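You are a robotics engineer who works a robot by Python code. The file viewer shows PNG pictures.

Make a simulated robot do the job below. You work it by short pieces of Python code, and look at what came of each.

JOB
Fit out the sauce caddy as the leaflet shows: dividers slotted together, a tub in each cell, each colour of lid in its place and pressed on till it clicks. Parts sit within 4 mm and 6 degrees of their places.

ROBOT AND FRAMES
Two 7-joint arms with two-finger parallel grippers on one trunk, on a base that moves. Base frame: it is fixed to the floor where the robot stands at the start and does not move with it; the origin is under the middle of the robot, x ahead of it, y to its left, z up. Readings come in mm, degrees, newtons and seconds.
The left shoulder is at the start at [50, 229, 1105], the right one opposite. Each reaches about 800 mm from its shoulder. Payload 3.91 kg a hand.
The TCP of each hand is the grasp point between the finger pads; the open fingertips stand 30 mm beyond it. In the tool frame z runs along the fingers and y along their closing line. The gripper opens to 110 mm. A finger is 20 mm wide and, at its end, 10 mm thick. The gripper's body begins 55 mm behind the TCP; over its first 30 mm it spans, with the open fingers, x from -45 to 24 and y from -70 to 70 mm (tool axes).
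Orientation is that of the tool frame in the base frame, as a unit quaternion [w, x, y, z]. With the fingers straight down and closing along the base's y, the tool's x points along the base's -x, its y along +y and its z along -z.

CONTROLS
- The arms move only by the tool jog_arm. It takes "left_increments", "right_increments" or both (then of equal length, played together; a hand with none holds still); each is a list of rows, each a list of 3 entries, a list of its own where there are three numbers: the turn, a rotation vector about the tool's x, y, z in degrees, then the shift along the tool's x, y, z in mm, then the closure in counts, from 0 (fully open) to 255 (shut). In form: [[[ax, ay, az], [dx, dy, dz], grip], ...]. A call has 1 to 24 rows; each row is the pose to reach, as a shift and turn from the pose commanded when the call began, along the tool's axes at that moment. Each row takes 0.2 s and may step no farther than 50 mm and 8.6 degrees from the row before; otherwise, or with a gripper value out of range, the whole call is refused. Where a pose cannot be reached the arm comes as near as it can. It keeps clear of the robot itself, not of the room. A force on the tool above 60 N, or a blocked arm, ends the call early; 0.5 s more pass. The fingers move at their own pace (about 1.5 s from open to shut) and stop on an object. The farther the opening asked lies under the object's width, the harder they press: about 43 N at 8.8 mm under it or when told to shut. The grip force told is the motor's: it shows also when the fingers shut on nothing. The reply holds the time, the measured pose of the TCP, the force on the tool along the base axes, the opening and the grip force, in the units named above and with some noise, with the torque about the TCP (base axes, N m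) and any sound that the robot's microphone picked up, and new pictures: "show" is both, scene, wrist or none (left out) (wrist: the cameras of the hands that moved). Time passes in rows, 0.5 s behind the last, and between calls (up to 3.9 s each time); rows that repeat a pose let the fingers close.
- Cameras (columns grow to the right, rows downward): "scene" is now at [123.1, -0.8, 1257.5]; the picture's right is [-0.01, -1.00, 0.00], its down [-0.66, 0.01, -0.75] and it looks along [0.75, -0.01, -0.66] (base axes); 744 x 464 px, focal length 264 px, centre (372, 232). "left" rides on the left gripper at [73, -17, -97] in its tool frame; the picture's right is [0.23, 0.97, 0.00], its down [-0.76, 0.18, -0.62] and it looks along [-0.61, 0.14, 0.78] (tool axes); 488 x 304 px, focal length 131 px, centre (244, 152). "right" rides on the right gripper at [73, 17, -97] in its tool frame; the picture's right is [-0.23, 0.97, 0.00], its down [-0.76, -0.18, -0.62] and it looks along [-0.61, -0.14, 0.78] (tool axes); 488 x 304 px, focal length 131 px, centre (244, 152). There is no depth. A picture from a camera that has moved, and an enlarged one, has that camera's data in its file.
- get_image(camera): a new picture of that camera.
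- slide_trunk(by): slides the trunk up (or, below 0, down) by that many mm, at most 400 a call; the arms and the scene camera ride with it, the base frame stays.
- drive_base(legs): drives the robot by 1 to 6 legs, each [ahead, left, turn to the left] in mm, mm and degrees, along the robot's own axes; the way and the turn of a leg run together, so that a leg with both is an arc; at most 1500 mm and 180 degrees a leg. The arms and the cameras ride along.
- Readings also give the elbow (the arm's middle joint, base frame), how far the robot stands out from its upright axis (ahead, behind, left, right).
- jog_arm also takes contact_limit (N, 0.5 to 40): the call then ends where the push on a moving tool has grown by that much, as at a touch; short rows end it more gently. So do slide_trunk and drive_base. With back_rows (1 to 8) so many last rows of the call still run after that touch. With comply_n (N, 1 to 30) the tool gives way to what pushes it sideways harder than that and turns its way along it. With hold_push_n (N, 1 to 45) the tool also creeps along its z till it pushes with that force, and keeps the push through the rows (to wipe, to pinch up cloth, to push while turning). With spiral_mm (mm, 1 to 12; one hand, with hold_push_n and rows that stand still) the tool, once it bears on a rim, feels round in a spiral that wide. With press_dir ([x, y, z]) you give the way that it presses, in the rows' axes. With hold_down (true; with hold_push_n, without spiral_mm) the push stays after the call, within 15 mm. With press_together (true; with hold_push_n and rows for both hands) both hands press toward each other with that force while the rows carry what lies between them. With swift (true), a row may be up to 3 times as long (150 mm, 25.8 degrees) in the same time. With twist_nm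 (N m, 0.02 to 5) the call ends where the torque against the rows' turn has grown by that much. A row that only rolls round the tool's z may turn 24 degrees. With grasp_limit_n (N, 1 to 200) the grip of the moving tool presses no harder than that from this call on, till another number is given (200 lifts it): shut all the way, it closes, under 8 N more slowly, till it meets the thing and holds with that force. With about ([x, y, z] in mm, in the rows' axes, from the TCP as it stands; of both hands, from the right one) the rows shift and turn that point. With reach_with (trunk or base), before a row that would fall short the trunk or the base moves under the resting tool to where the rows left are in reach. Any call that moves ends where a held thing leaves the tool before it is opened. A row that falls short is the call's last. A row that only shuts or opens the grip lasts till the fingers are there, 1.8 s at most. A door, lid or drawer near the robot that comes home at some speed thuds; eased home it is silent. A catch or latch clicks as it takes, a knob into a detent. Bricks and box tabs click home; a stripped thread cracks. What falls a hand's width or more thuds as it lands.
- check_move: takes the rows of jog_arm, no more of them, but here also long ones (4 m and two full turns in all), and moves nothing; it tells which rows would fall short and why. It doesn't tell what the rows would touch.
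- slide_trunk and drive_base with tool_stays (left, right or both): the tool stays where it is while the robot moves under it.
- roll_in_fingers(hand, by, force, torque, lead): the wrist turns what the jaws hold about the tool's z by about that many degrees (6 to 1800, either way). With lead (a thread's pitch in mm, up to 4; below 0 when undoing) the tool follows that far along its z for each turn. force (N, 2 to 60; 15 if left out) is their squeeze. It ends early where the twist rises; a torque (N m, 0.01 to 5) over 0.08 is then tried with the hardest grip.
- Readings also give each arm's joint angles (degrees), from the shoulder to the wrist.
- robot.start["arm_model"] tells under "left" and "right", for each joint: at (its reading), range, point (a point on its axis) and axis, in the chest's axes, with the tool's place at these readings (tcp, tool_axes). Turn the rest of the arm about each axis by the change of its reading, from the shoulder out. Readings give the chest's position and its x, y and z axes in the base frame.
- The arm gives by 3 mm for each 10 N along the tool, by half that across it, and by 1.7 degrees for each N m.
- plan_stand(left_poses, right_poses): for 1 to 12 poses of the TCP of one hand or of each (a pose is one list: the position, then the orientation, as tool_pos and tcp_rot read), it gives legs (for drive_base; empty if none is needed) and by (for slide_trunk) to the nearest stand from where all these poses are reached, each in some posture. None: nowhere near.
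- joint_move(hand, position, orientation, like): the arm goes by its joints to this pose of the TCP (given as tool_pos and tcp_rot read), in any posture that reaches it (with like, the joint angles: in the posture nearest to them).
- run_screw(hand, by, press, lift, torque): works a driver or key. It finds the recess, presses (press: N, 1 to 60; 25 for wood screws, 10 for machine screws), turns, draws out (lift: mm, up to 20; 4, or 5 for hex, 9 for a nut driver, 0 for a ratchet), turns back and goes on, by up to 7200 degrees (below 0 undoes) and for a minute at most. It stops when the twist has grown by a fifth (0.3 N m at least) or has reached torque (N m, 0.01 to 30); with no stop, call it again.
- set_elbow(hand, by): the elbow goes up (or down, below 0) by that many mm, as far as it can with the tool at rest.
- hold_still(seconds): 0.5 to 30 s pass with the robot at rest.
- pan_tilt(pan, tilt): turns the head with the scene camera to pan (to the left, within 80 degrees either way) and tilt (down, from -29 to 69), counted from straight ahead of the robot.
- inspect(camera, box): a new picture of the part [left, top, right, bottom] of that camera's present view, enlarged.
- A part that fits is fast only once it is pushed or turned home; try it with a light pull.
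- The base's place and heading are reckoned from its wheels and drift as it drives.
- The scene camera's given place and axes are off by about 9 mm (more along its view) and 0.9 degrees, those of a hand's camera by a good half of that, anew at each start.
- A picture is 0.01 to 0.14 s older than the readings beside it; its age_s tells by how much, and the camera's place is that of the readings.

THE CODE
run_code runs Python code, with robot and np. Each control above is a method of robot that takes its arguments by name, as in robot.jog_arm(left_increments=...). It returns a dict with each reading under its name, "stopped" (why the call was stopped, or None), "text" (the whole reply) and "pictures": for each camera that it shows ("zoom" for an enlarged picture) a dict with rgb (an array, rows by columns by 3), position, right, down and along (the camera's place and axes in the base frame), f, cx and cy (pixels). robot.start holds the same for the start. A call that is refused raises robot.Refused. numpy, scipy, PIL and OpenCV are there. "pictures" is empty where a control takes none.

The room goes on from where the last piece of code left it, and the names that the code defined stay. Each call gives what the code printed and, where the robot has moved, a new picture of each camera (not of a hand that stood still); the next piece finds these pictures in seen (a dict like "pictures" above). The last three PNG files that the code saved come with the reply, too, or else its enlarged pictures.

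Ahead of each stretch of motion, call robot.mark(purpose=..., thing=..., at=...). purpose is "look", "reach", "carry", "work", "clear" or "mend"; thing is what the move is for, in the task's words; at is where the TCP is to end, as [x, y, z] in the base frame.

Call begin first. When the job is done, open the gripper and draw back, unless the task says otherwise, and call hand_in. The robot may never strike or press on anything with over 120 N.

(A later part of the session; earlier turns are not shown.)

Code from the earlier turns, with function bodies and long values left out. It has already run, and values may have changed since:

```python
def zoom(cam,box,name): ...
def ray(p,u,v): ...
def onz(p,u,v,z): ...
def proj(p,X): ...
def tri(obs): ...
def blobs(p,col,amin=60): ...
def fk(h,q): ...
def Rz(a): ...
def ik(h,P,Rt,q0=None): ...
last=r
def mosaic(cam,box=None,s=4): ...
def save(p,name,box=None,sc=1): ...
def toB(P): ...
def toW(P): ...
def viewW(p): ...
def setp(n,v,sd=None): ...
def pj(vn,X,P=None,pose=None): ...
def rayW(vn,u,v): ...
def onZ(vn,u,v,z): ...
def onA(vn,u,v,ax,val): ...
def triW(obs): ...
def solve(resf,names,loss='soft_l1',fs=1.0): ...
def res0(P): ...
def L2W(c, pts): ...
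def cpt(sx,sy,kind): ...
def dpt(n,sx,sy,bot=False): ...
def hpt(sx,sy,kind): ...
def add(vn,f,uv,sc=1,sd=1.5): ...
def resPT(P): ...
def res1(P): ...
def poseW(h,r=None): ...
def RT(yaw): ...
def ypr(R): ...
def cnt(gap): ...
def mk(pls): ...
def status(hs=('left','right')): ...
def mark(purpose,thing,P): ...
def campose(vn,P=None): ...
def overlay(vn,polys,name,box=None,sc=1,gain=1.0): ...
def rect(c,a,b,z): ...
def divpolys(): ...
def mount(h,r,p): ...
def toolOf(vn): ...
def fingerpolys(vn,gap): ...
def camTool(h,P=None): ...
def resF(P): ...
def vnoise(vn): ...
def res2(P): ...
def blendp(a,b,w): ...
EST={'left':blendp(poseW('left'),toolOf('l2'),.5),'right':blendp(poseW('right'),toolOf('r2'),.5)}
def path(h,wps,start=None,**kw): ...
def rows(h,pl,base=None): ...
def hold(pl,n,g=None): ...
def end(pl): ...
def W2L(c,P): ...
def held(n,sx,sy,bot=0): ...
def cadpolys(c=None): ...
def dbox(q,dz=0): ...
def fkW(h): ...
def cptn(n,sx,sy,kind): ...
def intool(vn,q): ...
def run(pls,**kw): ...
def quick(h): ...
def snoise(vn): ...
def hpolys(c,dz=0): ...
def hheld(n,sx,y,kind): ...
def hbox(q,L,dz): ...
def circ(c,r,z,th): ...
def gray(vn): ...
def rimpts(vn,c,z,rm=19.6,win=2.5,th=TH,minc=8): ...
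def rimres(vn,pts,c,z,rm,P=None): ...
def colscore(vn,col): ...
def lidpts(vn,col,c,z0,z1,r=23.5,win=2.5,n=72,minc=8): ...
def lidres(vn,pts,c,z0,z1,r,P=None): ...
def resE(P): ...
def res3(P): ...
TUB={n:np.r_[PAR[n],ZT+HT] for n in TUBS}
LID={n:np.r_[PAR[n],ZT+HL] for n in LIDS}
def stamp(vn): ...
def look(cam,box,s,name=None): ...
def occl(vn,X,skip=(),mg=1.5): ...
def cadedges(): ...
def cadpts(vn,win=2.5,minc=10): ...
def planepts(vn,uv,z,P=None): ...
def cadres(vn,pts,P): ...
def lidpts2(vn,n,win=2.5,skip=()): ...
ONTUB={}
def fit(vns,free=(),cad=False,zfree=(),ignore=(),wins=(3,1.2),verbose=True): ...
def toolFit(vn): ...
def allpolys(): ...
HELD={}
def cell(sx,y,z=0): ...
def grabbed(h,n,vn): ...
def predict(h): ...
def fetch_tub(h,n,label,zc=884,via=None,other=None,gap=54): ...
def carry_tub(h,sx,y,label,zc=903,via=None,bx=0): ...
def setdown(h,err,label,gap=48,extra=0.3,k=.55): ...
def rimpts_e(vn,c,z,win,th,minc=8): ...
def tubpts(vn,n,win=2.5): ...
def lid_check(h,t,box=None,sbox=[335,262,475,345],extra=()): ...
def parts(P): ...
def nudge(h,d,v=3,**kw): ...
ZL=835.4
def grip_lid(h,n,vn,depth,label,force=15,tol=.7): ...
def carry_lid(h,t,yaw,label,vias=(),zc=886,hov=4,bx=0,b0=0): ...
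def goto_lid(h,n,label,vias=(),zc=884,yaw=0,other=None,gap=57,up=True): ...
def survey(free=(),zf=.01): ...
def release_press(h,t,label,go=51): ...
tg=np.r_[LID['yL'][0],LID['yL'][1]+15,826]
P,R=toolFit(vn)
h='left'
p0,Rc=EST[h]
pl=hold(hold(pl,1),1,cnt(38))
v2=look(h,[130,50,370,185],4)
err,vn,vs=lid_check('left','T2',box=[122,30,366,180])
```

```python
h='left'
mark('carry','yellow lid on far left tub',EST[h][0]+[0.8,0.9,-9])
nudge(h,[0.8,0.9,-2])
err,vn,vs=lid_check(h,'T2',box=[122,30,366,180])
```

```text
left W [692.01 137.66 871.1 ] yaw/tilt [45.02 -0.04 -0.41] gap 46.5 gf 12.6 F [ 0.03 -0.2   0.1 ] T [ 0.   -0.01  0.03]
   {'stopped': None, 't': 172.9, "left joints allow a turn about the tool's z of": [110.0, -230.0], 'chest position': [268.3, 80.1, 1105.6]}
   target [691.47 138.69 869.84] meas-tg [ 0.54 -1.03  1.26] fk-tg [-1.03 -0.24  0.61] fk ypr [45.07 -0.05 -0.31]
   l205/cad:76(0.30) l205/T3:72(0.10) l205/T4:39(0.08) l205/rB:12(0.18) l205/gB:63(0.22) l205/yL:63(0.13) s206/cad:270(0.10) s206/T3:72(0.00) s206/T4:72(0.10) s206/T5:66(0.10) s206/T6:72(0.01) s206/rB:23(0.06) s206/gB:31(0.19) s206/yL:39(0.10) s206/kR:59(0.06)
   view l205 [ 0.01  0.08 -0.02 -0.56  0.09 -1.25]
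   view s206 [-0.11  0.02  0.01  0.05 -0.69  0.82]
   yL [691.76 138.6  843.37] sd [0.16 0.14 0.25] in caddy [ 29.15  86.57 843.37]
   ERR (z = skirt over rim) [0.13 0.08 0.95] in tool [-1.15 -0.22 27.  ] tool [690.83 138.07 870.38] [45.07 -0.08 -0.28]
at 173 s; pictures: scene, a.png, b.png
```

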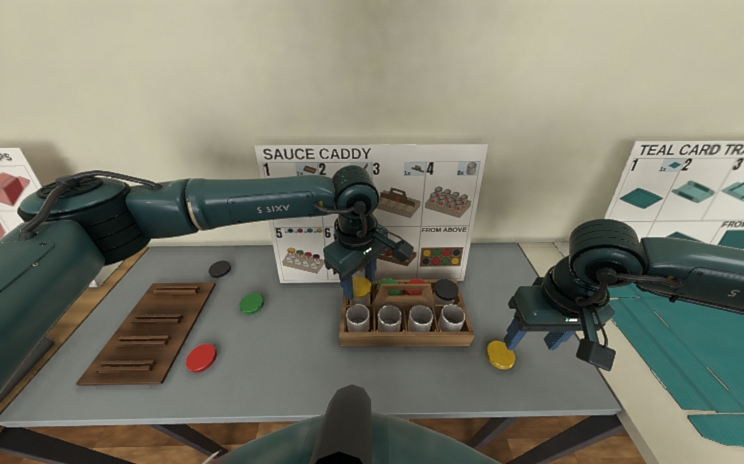

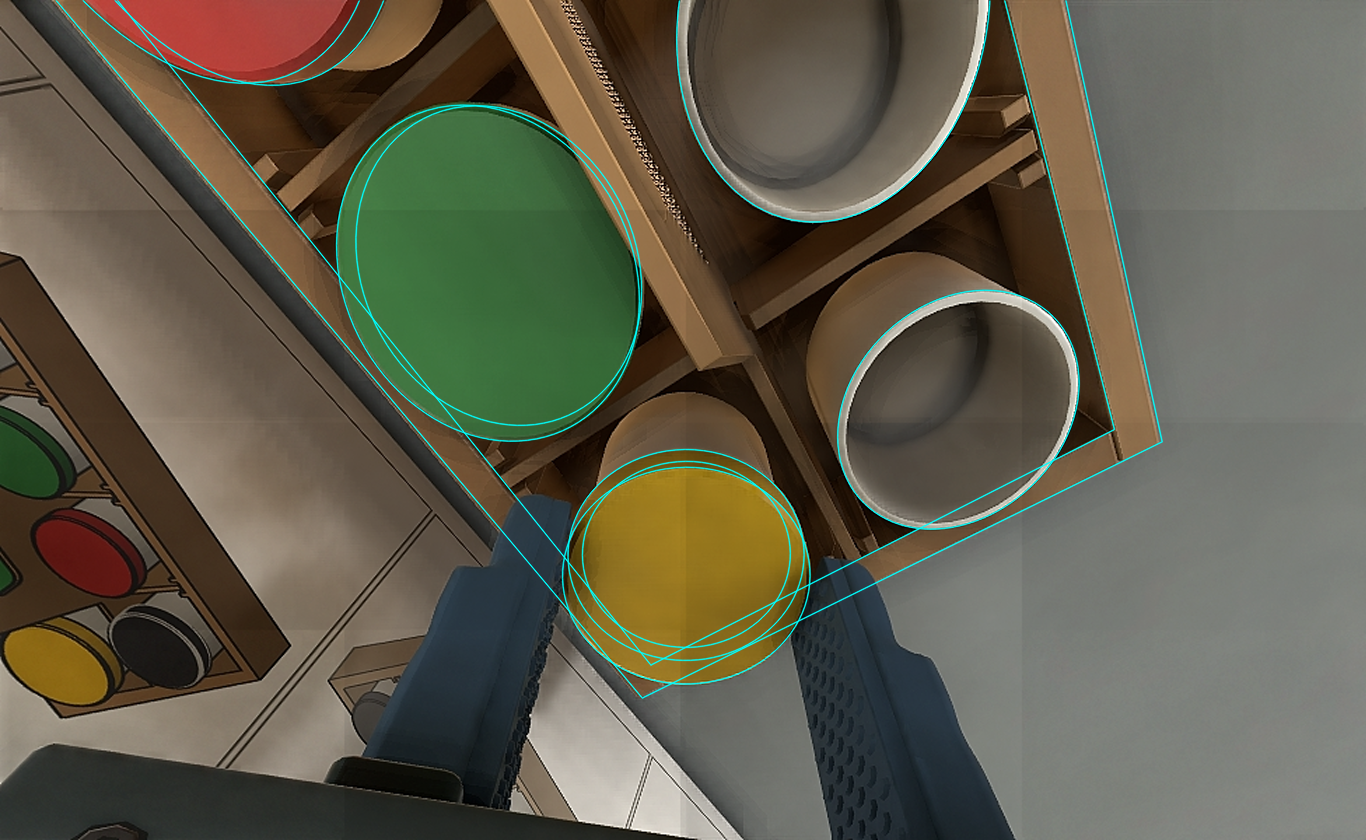

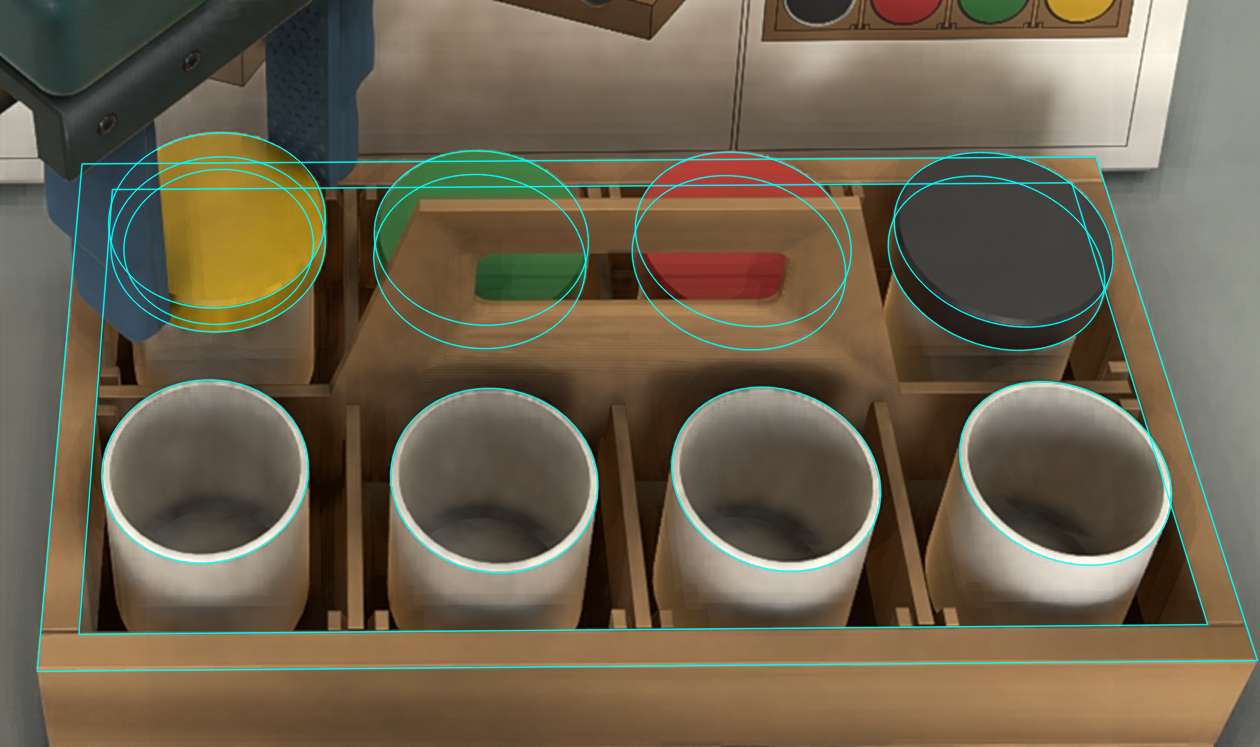

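```python
h='left'
mark('work','yellow lid on far left tub',EST[h][0]+[0,0,-9])
nudge(h,[0,0,-11],v=1.8,contact_limit=6)
print(last.get('heard'))
vn=look(h,[122,30,366,180],4);vs=look('scene',[335,262,475,345],6)
LID['yL']=np.r_[TUB['T2'][:2],ZL]
fit([vn,vs],free=['yL'],zfree={'yL':1.5},ignore=['T2'],wins=(2.5,1.0));print(toolFit(vn)[0])
overlay(vn,allpolys(),'a.png',None,1.4,1.3);overlay(vs,allpolys(),'b.png',None,1.5,1.2)
```

```text
left W [691.43 138.06 863.  ] yaw/tilt [45.02 -0.1  -0.31] gap 46.5 gf 12.0 F [ 0.63 -0.09  1.8 ] T [ 0.05 -0.04 -0.02]
   {'stopped': "stopped in row 7 (left hand): the force on the tool changed by as much as was asked; the commanded pose now lies on the row's line, as far along as the tool got", 't': 175.0, "left joints allow a turn about the tool's z of": [110.0, -230.0], 'chest position': [268.2, 80.1, 1105.5], 'heard': 'snap', 'stopped in row 7 (left hand)': "the force on the tool changed by as much as was asked; the commanded pose now lies on the row's line, as far along as the tool got"}
   target [691.66 138.33 859.28] meas-tg [-0.23 -0.27  3.72] fk-tg [-0.31 -0.12  4.13] fk ypr [45.08 -0.04 -0.24]
snap
   l207/cad:71(0.28) l207/T3:72(0.10) l207/T4:38(0.09) l207/rB:10(0.18) l207/gB:63(0.23) l207/yL:57(0.13) s208/cad:265(0.10) s208/T3:72(0.02) s208/T4:72(0.09) s208/T5:67(0.10) s208/T6:72(0.01) s208/rB:23(0.06) s208/gB:32(0.19) s208/yL:36(0.16) s208/kR:59(0.07)
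   view l207 [ 0.01  0.05 -0.03 -0.91 -0.53 -0.01]
   view s208 [-0.11  0.02 -0.   -0.04 -0.72  0.9 ]
   yL [692.73 139.05 835.72] sd [0.17 0.14 0.27] in caddy [ 30.12  87.03 835.72]
[691.6  138.09 863.43]
at 175 s; pictures: scene, left, a.png, b.png
```

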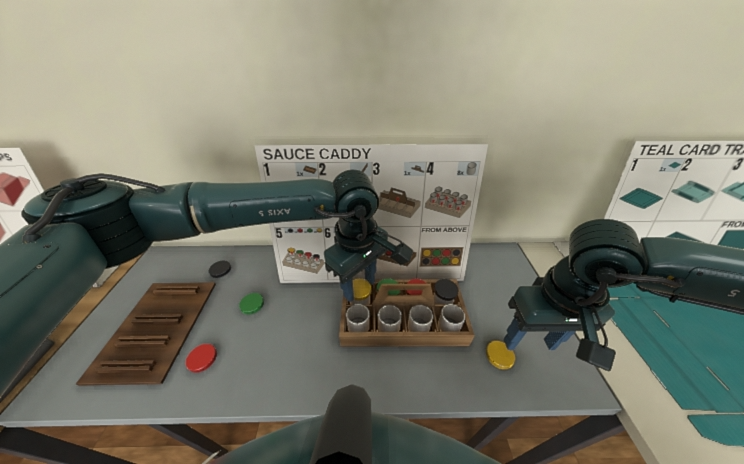

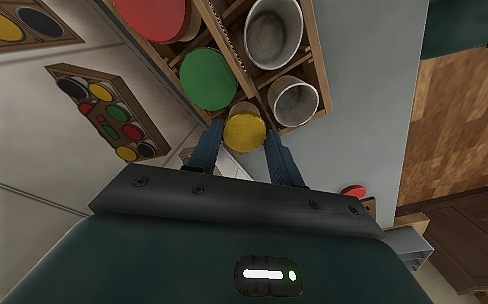

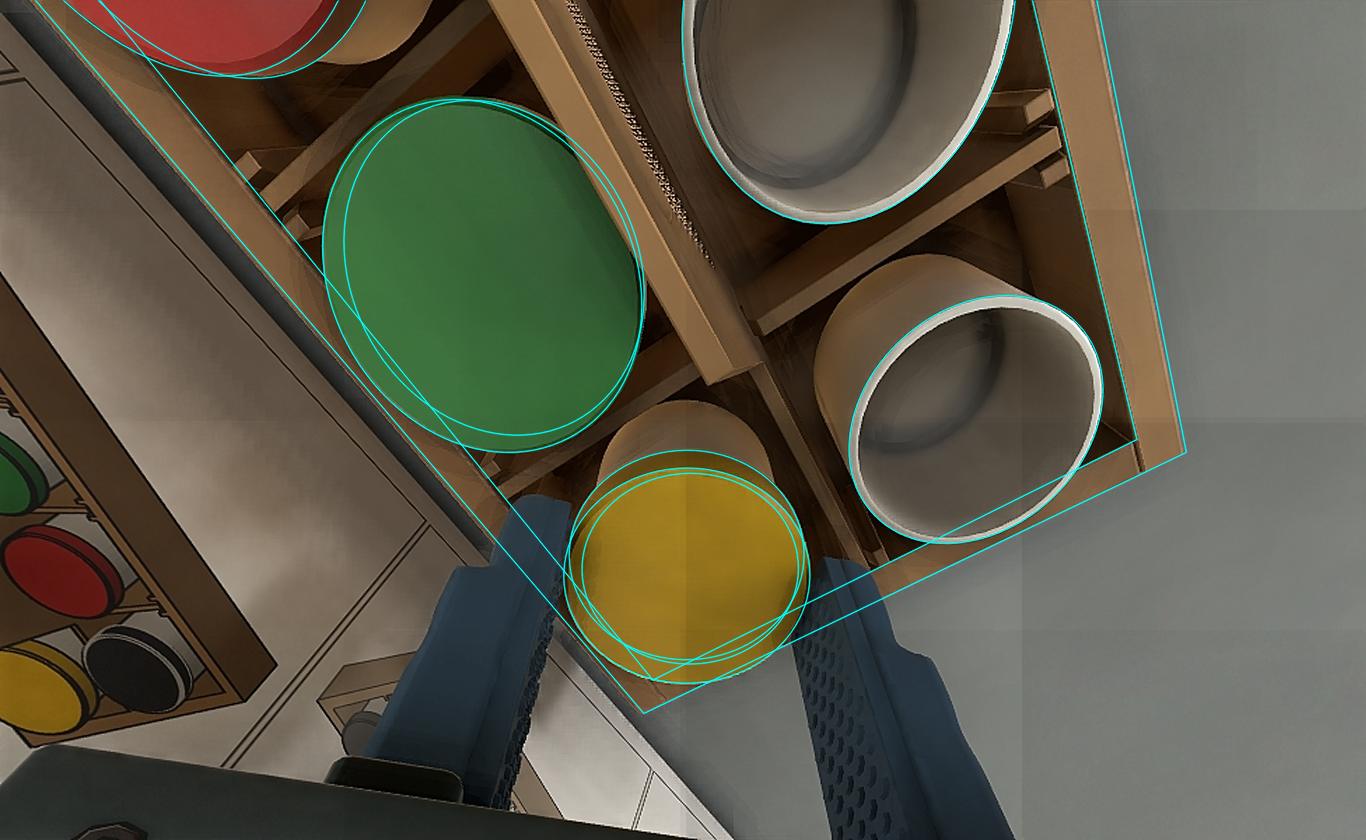

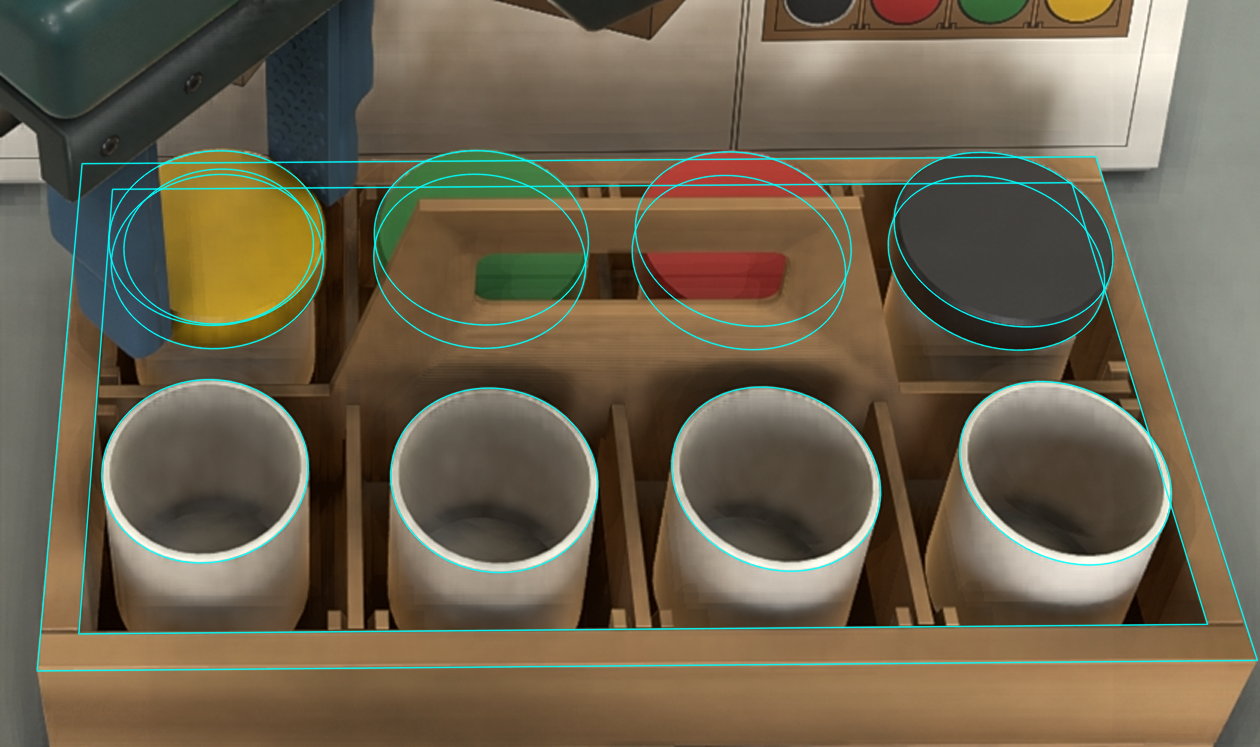

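```python
h='left'
HELD.pop(h);ONTUB['yL']='T2';TUB['T2'][:2]=LID['yL'][:2];LID['yL'][2]=ZL
print({k:v for k,v in last.items() if 'joint' in k})
p0,Rc=EST['right'];tgR=np.r_[LID['yR'][:2],826]
plR=path('right',[(np.r_[tgR[:2],852],RT(40),14),(tgR,RT(45),9)],blend=[12],ease=1.4,grip=cnt(57),gat=.15)
print(len(plR))
print(robot.check_move(**mk({'right':plR}))['text'])
```

```text
{'left_joint angles': [84.7, 16.8, -92.8, 92.8, -95.2, 85.7, -58.6], 'right_joint angles': [88.4, 73.2, -100.6, 132.3, -98.9, 81.4, -119.6], "left joints allow a turn about the tool's z of": [110.0, -230.0]}
9
every row is in reach
at 175 s; pictures: scene
```

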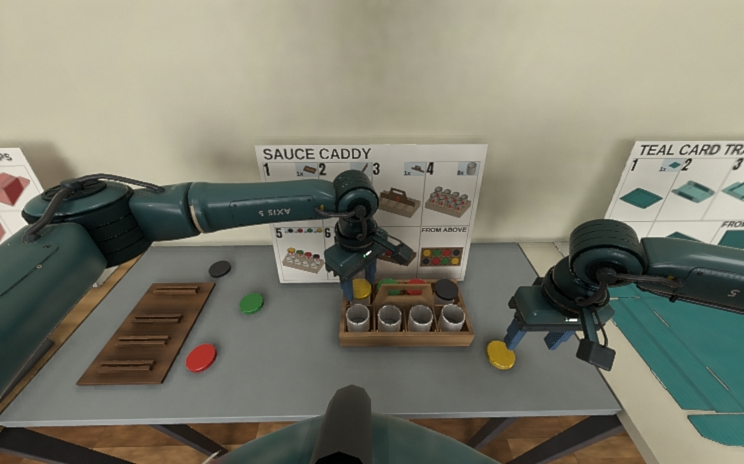

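```python
h='left'
P,R=toolFit(vn);EST[h]=(blendp(EST[h],(P,R),.7)[0],EST[h][1]);print(EST[h][0])
p0,Rc=EST[h]
mark('clear','yellow lid on far left tub',p0+[0,0,20])
run({h:[(p0,Rc,cnt(54))]})
vnL=goto_lid('left','gA','green lid (left hand), yellow lid (right hand)',vias=[(688,230,884,25)],other={'right':plR})
vnR=look('right',[183,60,400,180],4);fit([vnR],verbose=False);P,R=toolFit(vnR);print('R lid in tool',R.T@(LID['yR']-P),P)
overlay(vnL,allpolys(),'a.png',None,1.3,1.3);overlay(vnR,allpolys(),'c.png',None,1.3,1.3)
vs=survey(free=['yL','gB','rB','kR'])
```

```text
[691.55 138.08 863.3 ]
left W [691.33 138.05 862.9 ] yaw/tilt [45.02 -0.1  -0.31] gap 53.6 gf 0.1 F [-0.53  0.11 -0.3 ] T [0.02 0.01 0.02]
   {'stopped': None, 't': 175.6, "left joints allow a turn about the tool's z of": [110.0, -230.0], 'chest position': [268.3, 80.1, 1105.6]}
   target [691.55 138.08 863.3 ] meas-tg [-0.21 -0.03 -0.4 ] fk-tg [-0.64 -0.06  0.22] fk ypr [44.98 -0.05 -0.25]
rows 13
left W [696.07 369.18 826.9 ] yaw/tilt [0.02 0.21 0.25] gap 56.6 gf 0.1 F [-0.39 -0.68 -0.1 ] T [ 0.01 -0.01  0.01]
right W [ 580.63 -116.95  823.9 ] yaw/tilt [44.55  0.26  0.  ] gap 57.7 gf 0.1 F [0.4  1.19 0.5 ] T [0.01 0.   0.02]
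   {'stopped': None, 't': 178.5, "left joints allow a turn about the tool's z of": [40.0, -300.0], "right joints allow a turn about the tool's z of": [330.0, -10.0], 'chest position': [268.9, 80.5, 1107.5]}
   target [694.29 367.9  826.  ] meas-tg [1.78 1.28 0.9 ] fk-tg [1.31 1.34 1.57] fk ypr [0.11 0.22 0.26]
   target [ 580.66 -117.51  826.  ] meas-tg [-0.03  0.56 -2.1 ] fk-tg [-1.06 -0.35 -0.63] fk ypr [44.6   0.22 -0.03]
   lid in tool [ 0.99 -0.86 38.19]
R lid in tool [-0.32  0.14 34.26] [ 580.42 -117.86  823.71]
   s211/cad:303(0.11) s211/T3:72(0.02) s211/T4:72(0.05) s211/T5:65(0.09) s211/T6:72(0.01) s211/rB:24(0.05) s211/gB:31(0.15) s211/yL:56(0.20) s211/kR:59(0.07)
   view s211 [-0.15  0.   -0.01  0.12 -1.05  0.89]
   yL [693.25 138.37 835.4 ] sd [0.14 0.18 0.01] in caddy [ 30.65  86.35 835.4 ]
   gB [692.34  80.23 835.4 ] sd [0.17 0.2  0.01] in caddy [ 29.89  28.21 835.4 ]
   rB [691.33  22.36 835.4 ] sd [0.16 0.21 0.01] in caddy [ 29.02 -29.67 835.4 ]
   kR [690.57 -35.39 835.4 ] sd [0.12 0.13 0.01] in caddy [ 28.41 -87.42 835.4 ]
at 178 s; pictures: scene, right, left, a.png, c.png, b.png
```

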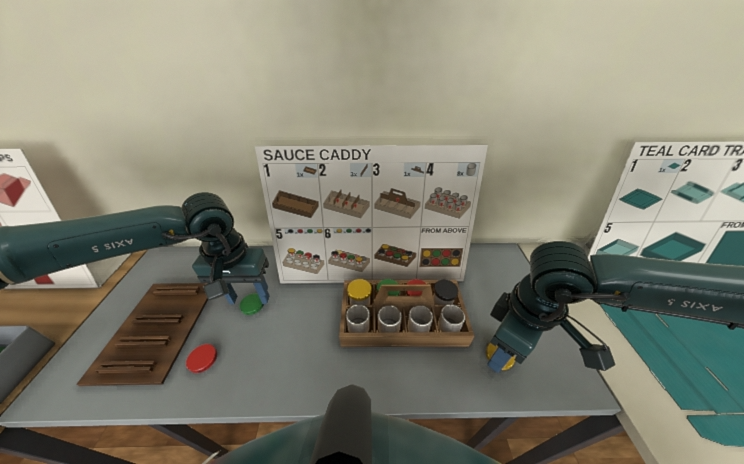

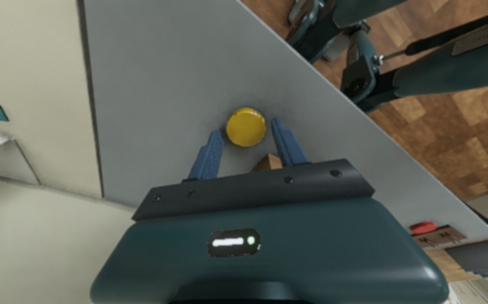

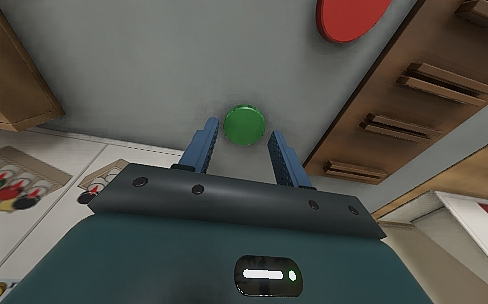

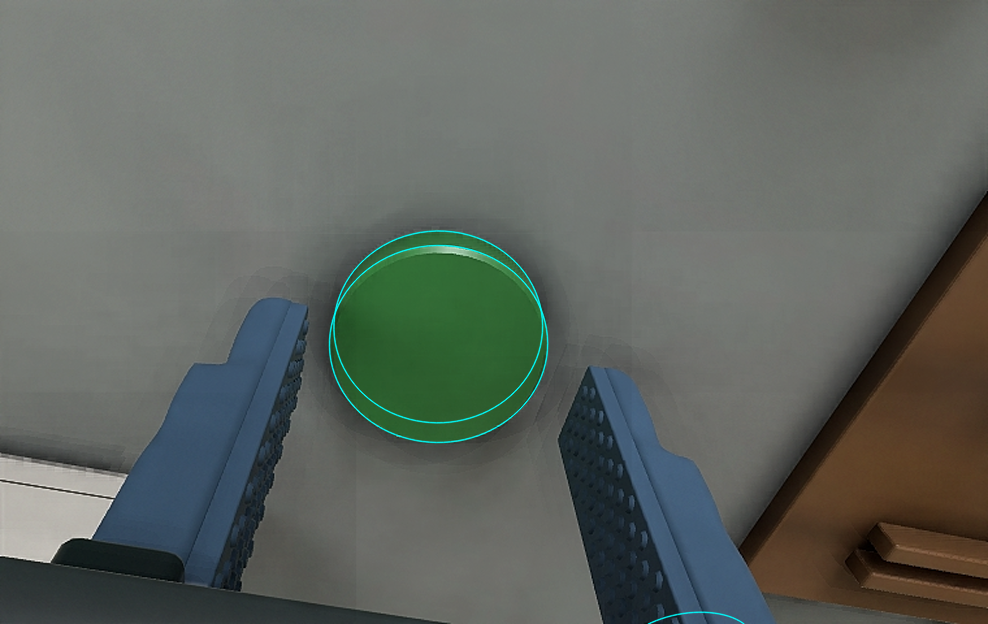

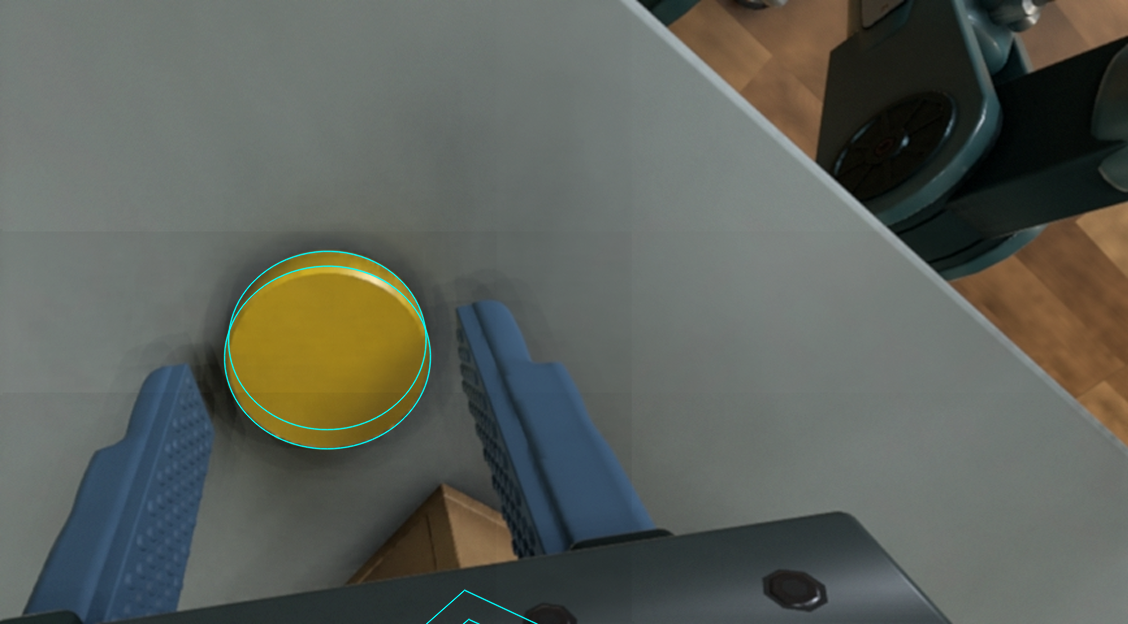

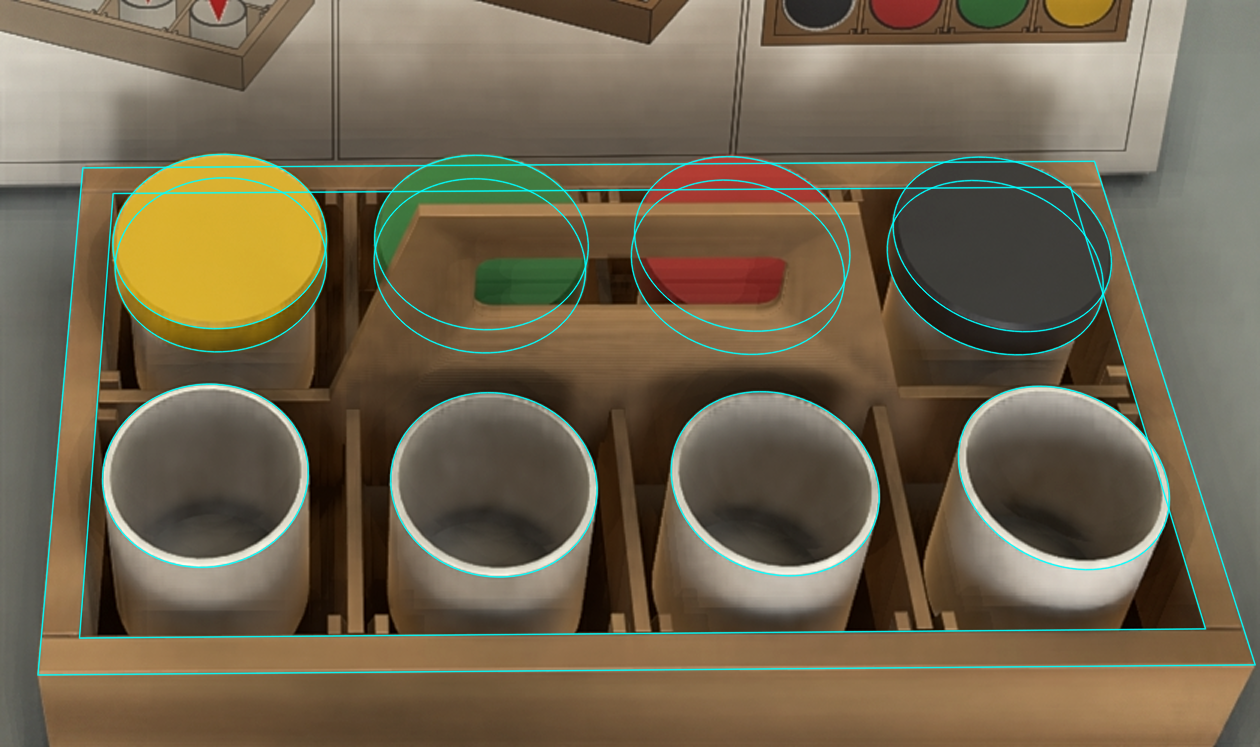

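```python
print(last['right_joint angles'],last['left_joint angles'])
BOX={'left':[160,60,350,180],'right':[183,60,400,180]}
def grip_two(jobs,label,force=15):
    # jobs: {h:(n,vn,depth,tol)}
    vns={h:j[1] for h,j in jobs.items()}
    for it in range(3):
        pls={}
        for h,(n,_,depth,tol) in jobs.items():
            P,R=toolFit(vns[h]);d=LID[n]+[0,0,30-depth]-P
            if it and abs(d[2])<tol and np.abs(d[:2]).max()<2.5: continue
            p0,Rc=EST[h];tg=p0+d*[.6,.6,1.0 if it else .97]
            pls[h]=path(h,[(tg,Rc,7)],ease=.8)
            if it==0 and len(pls)==1: mark('reach',label,tg)
        if not pls: break
        run(pls)
        for h in pls:
            vns[h]=look(h,BOX[h],4);fit([vns[h]],verbose=False);P,R=toolFit(vns[h]);print('  ',h,'lid in tool',R.T@(LID[jobs[h][0]]-P))
    run({h:[(EST[h][0],EST[h][1],cnt(38))] for h in jobs},grasp_limit_n=force)
    for h,f in zip(jobs,['a.png','c.png']):
        n=jobs[h][0];v2=look(h,BOX[h],4);fit([v2],free=[n],wins=(3.5,1.2));grabbed(h,n,v2)
        overlay(v2,allpolys(),f,None,1.3,1.3)
grip_two({'right':('yR',vnR,4.8,1.2),'left':('gA',vnL,2.3,.6)},'yellow lid (right hand), green lid (left hand)')
```

```text
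[83.0, 65.7, -102.7, 130.2, -105.0, 77.4, -158.1] [81.6, 53.0, -95.7, 104.7, -98.5, 79.4, -127.1]
right W [ 579.69 -117.93  815.6 ] yaw/tilt [44.66  0.05 -0.1 ] gap 57.7 gf 0.1 F [-0.01  0.61 -0.5 ] T [ 0.02 -0.03  0.02]
left W [694.12 366.4  815.2 ] yaw/tilt [0.02 0.09 0.24] gap 56.6 gf 0.0 F [-0.9  -0.67 -0.3 ] T [0.01 0.01 0.03]
   {'stopped': None, 't': 179.3, "left joints allow a turn about the tool's z of": [40.0, -300.0], "right joints allow a turn about the tool's z of": [330.0, -10.0], 'chest position': [268.9, 80.4, 1107.5]}
   target [ 580.79 -117.11  816.48] meas-tg [-1.11 -0.82 -0.88] fk-tg [-1.82 -0.59 -0.31] fk ypr [44.76  0.09 -0.01]
   target [694.39 367.9  816.14] meas-tg [-0.27 -1.5  -0.94] fk-tg [-0.66 -1.11 -0.39] fk ypr [0.04 0.12 0.24]
   right lid in tool [-1.04  0.15 25.86]
   left lid in tool [-0.7   1.17 26.42]
left W [695.64 369.31 817.3 ] yaw/tilt [0.02 0.21 0.25] gap 56.6 gf 0.0 F [-0.9  -0.06  0.  ] T [ 0.04  0.01 -0.01]
   {'stopped': None, 't': 180.0, "left joints allow a turn about the tool's z of": [40.0, -300.0], 'chest position': [268.9, 80.5, 1107.5]}
   target [694.76 368.15 817.09] meas-tg [0.88 1.16 0.21] fk-tg [-0.46  1.56 -0.19] fk ypr [0.06 0.11 0.36]
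   left lid in tool [ 0.26 -0.78 28.27]
right W [ 579.75 -117.72  815.8 ] yaw/tilt [44.66  0.15 -0.05] gap 46.6 gf 12.3 F [0.49 0.09 0.  ] T [-0.02 -0.    0.01]
left W [695.62 369.41 817.6 ] yaw/tilt [0.02 0.21 0.25] gap 46.4 gf 12.9 F [ 0.35 -0.85 -0.6 ] T [0.01 0.   0.03]
   {'stopped': None, 't': 181.4, "left joints allow a turn about the tool's z of": [40.0, -300.0], "right joints allow a turn about the tool's z of": [330.0, -10.0], 'chest position': [268.9, 80.5, 1107.5]}
   target [ 580.4  -117.4   816.17] meas-tg [-0.65 -0.32 -0.37] fk-tg [-1.45 -0.2   0.  ] fk ypr [44.66  0.09 -0.01]
   target [695.07 368.55 817.17] meas-tg [0.55 0.85 0.43] fk-tg [-0.52  0.96  0.42] fk ypr [0.08 0.13 0.3 ]
   r215/yR:64(0.16)
   view r215 [ 0.02  0.    0.    0.   -0.23  0.3 ]
   yR [ 580.13 -118.07  789.45] sd [0.66 0.65 0.01] in caddy [ -81.81 -170.38  789.45]
   held yR in tool [-0.8   0.24 26.19]
   l216/gA:61(0.04)
   view l216 [ 0.   -0.   -0.   -0.02  0.04 -0.06]
   gA [694.55 369.13 789.45] sd [0.65 0.64 0.01] in caddy [ 31.33 317.12 789.45]
   held gA in tool [ 0.3   0.04 28.57]
at 181 s; pictures: scene, right, left, a.png, c.png
```

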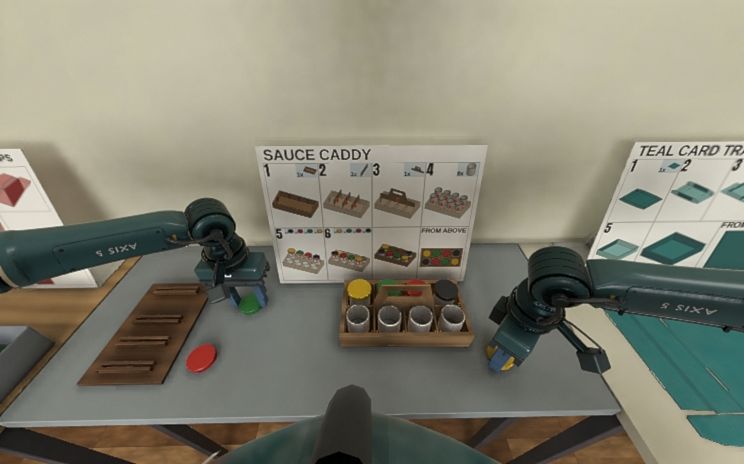

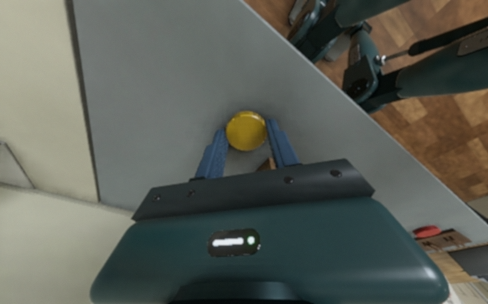

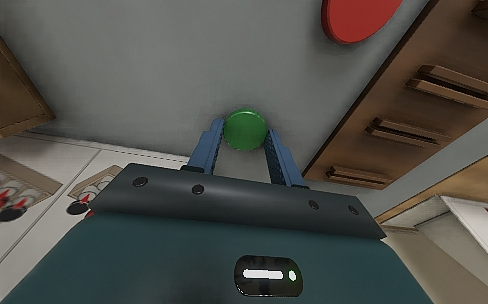

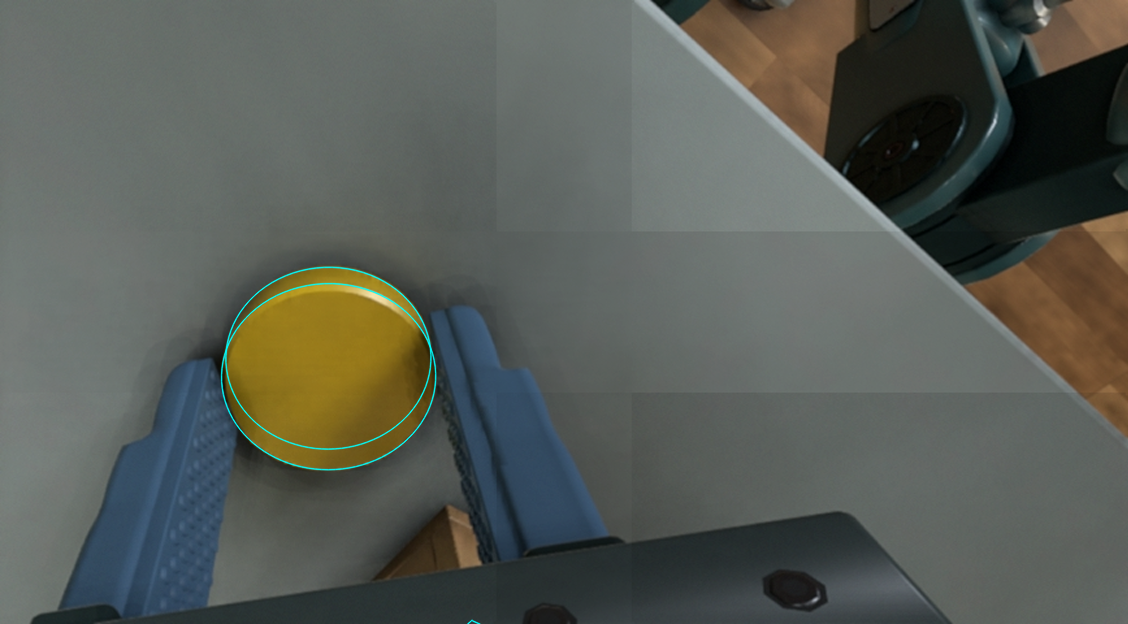

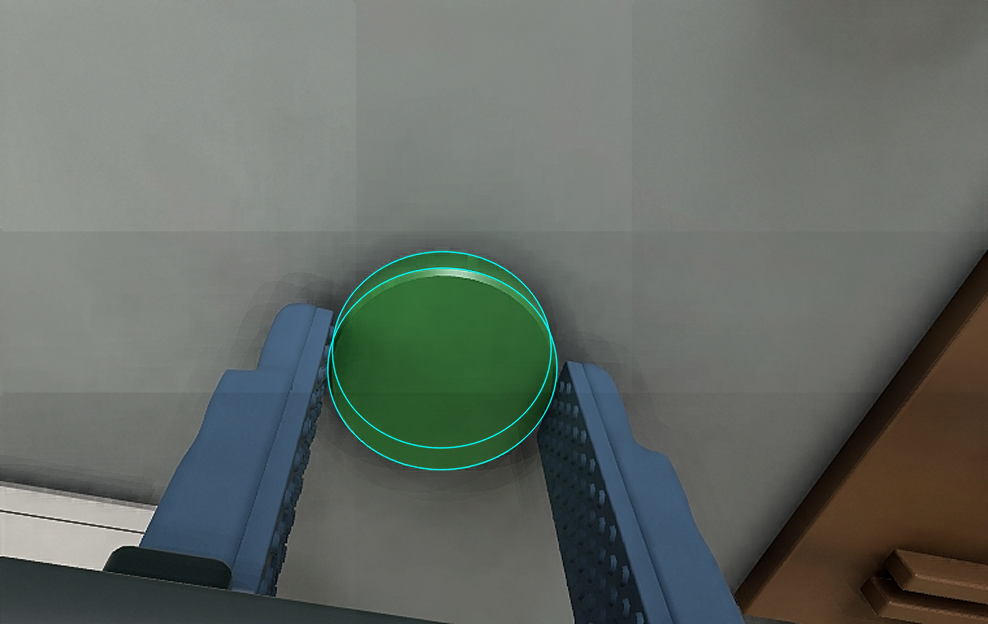

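```python
h='right'
carry_lid(h,'T6',45,'yellow lid on near right tub',zc=884,hov=4)
err,vn,vs=lid_check(h,'T6')
```

```text
rows 8
right W [632.25 -35.96 872.6 ] yaw/tilt [45.17  0.05 -0.1 ] gap 46.6 gf 12.2 F [ 0.12 -0.69  1.  ] T [-0.03  0.01  0.01]
   {'stopped': None, 't': 183.4, "right joints allow a turn about the tool's z of": [320.0, -20.0], 'chest position': [269.5, 80.6, 1103.5]}
   target [632.87 -36.09 872.61] meas-tg [-0.62  0.13 -0.01] fk-tg [0.43 0.55 0.01] fk ypr [45.15  0.03 -0.15]
   r217/cad:120(0.27) r217/rB:9(0.07) r217/yR:49(0.19) s218/cad:252(0.12) s218/T3:72(0.01) s218/T4:63(0.02) s218/T5:52(0.10) s218/rB:15(0.12) s218/gB:31(0.19) s218/yL:58(0.18) s218/yR:19(0.06)
   view r217 [ 0.08  0.08  0.05  1.75 -1.44  0.01]
   view s218 [-0.11 -0.01  0.02  0.28 -0.68  0.74]
   yR [633.97 -35.03 845.73] sd [0.19 0.15 0.31] in caddy [-28.19 -87.2  845.73]
   ERR (z = skirt over rim) [0.71 0.33 3.31] in tool [-0.78  0.01 25.53] tool [633.4  -35.59 871.26] [45.09  0.05  0.01]
at 183 s; pictures: scene, right, a.png, b.png
```

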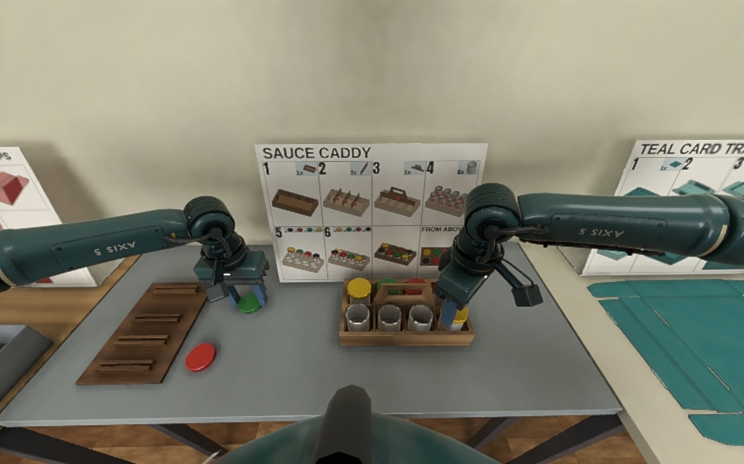

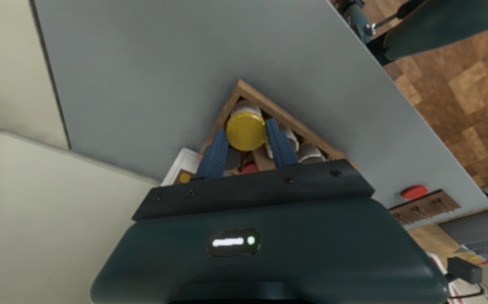

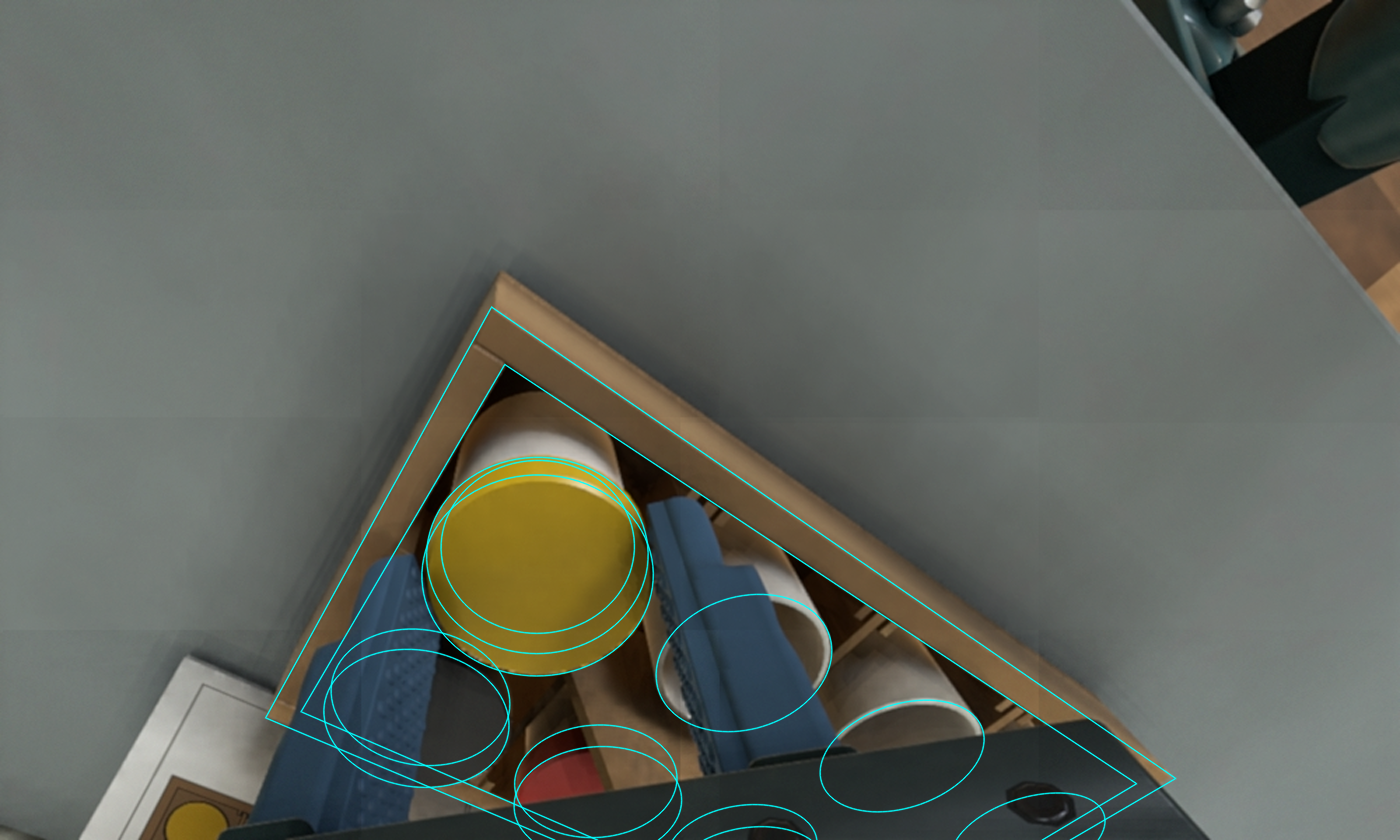

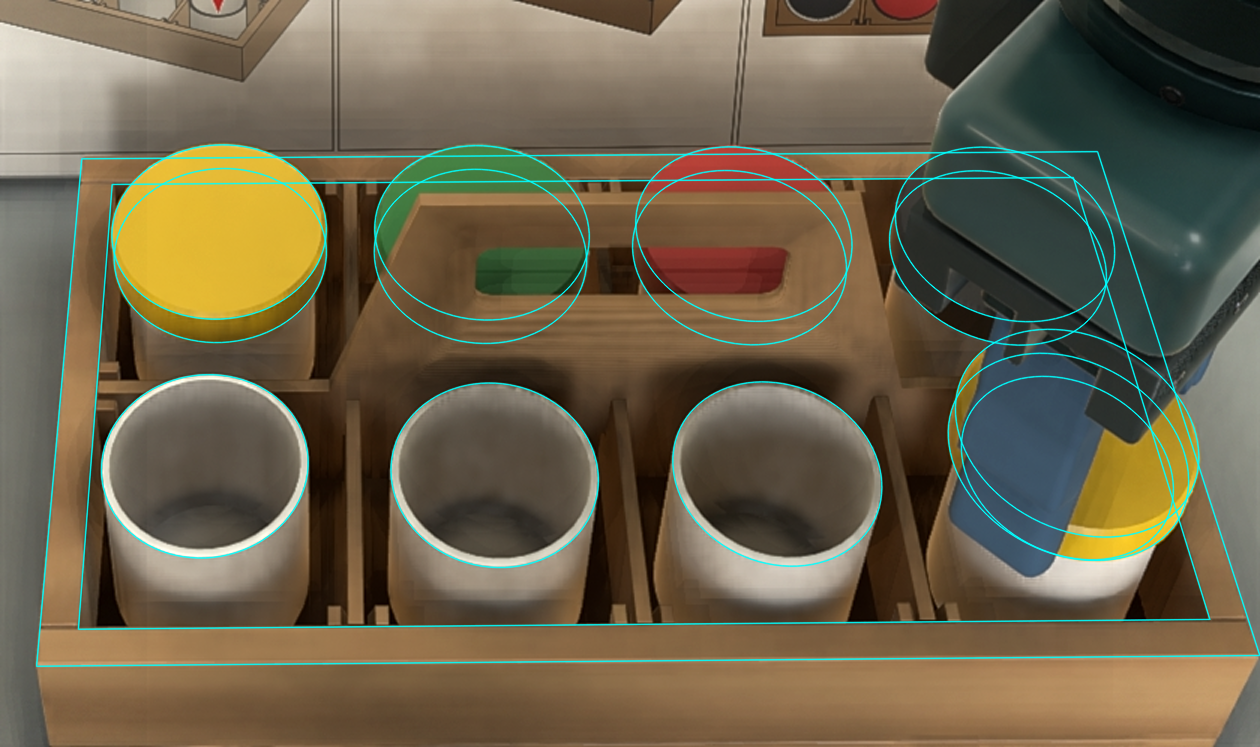

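```python
h='right'
nudge(h,[-0.5,-0.25,-2.2])
err,vn,vs=lid_check(h,'T6')
```

```text
right W [632.65 -35.38 870.  ] yaw/tilt [45.17  0.05 -0.1 ] gap 46.6 gf 12.0 F [ 0.57 -0.92 -0.2 ] T [ 0.03 -0.   -0.01]
   {'stopped': None, 't': 184.0, "right joints allow a turn about the tool's z of": [320.0, -20.0], 'chest position': [269.5, 80.6, 1103.5]}
   target [632.15 -36.29 870.41] meas-tg [ 0.5   0.91 -0.41] fk-tg [0.14 1.27 0.62] fk ypr [45.18  0.08 -0.09]
   r219/cad:117(0.29) r219/T5:9(0.32) r219/rB:8(0.84) r219/yR:43(0.11) s220/cad:250(0.12) s220/T3:72(0.01) s220/T4:63(0.02) s220/T5:51(0.10) s220/rB:15(0.13) s220/gB:31(0.18) s220/yL:57(0.18) s220/yR:20(0.10)
   view r219 [ 0.05  0.    0.03  0.26 -0.71  0.23]
   view s220 [-0.11 -0.01  0.03  0.3  -0.68  0.72]
   yR [632.78 -34.95 844.41] sd [0.19 0.15 0.34] in caddy [-29.37 -87.12 844.41]
   ERR (z = skirt over rim) [-0.48  0.41  1.99] in tool [-1.1   0.14 26.44] tool [632.08 -35.82 870.85] [45.04  0.06  0.  ]
at 184 s; pictures: scene, a.png, b.png
```

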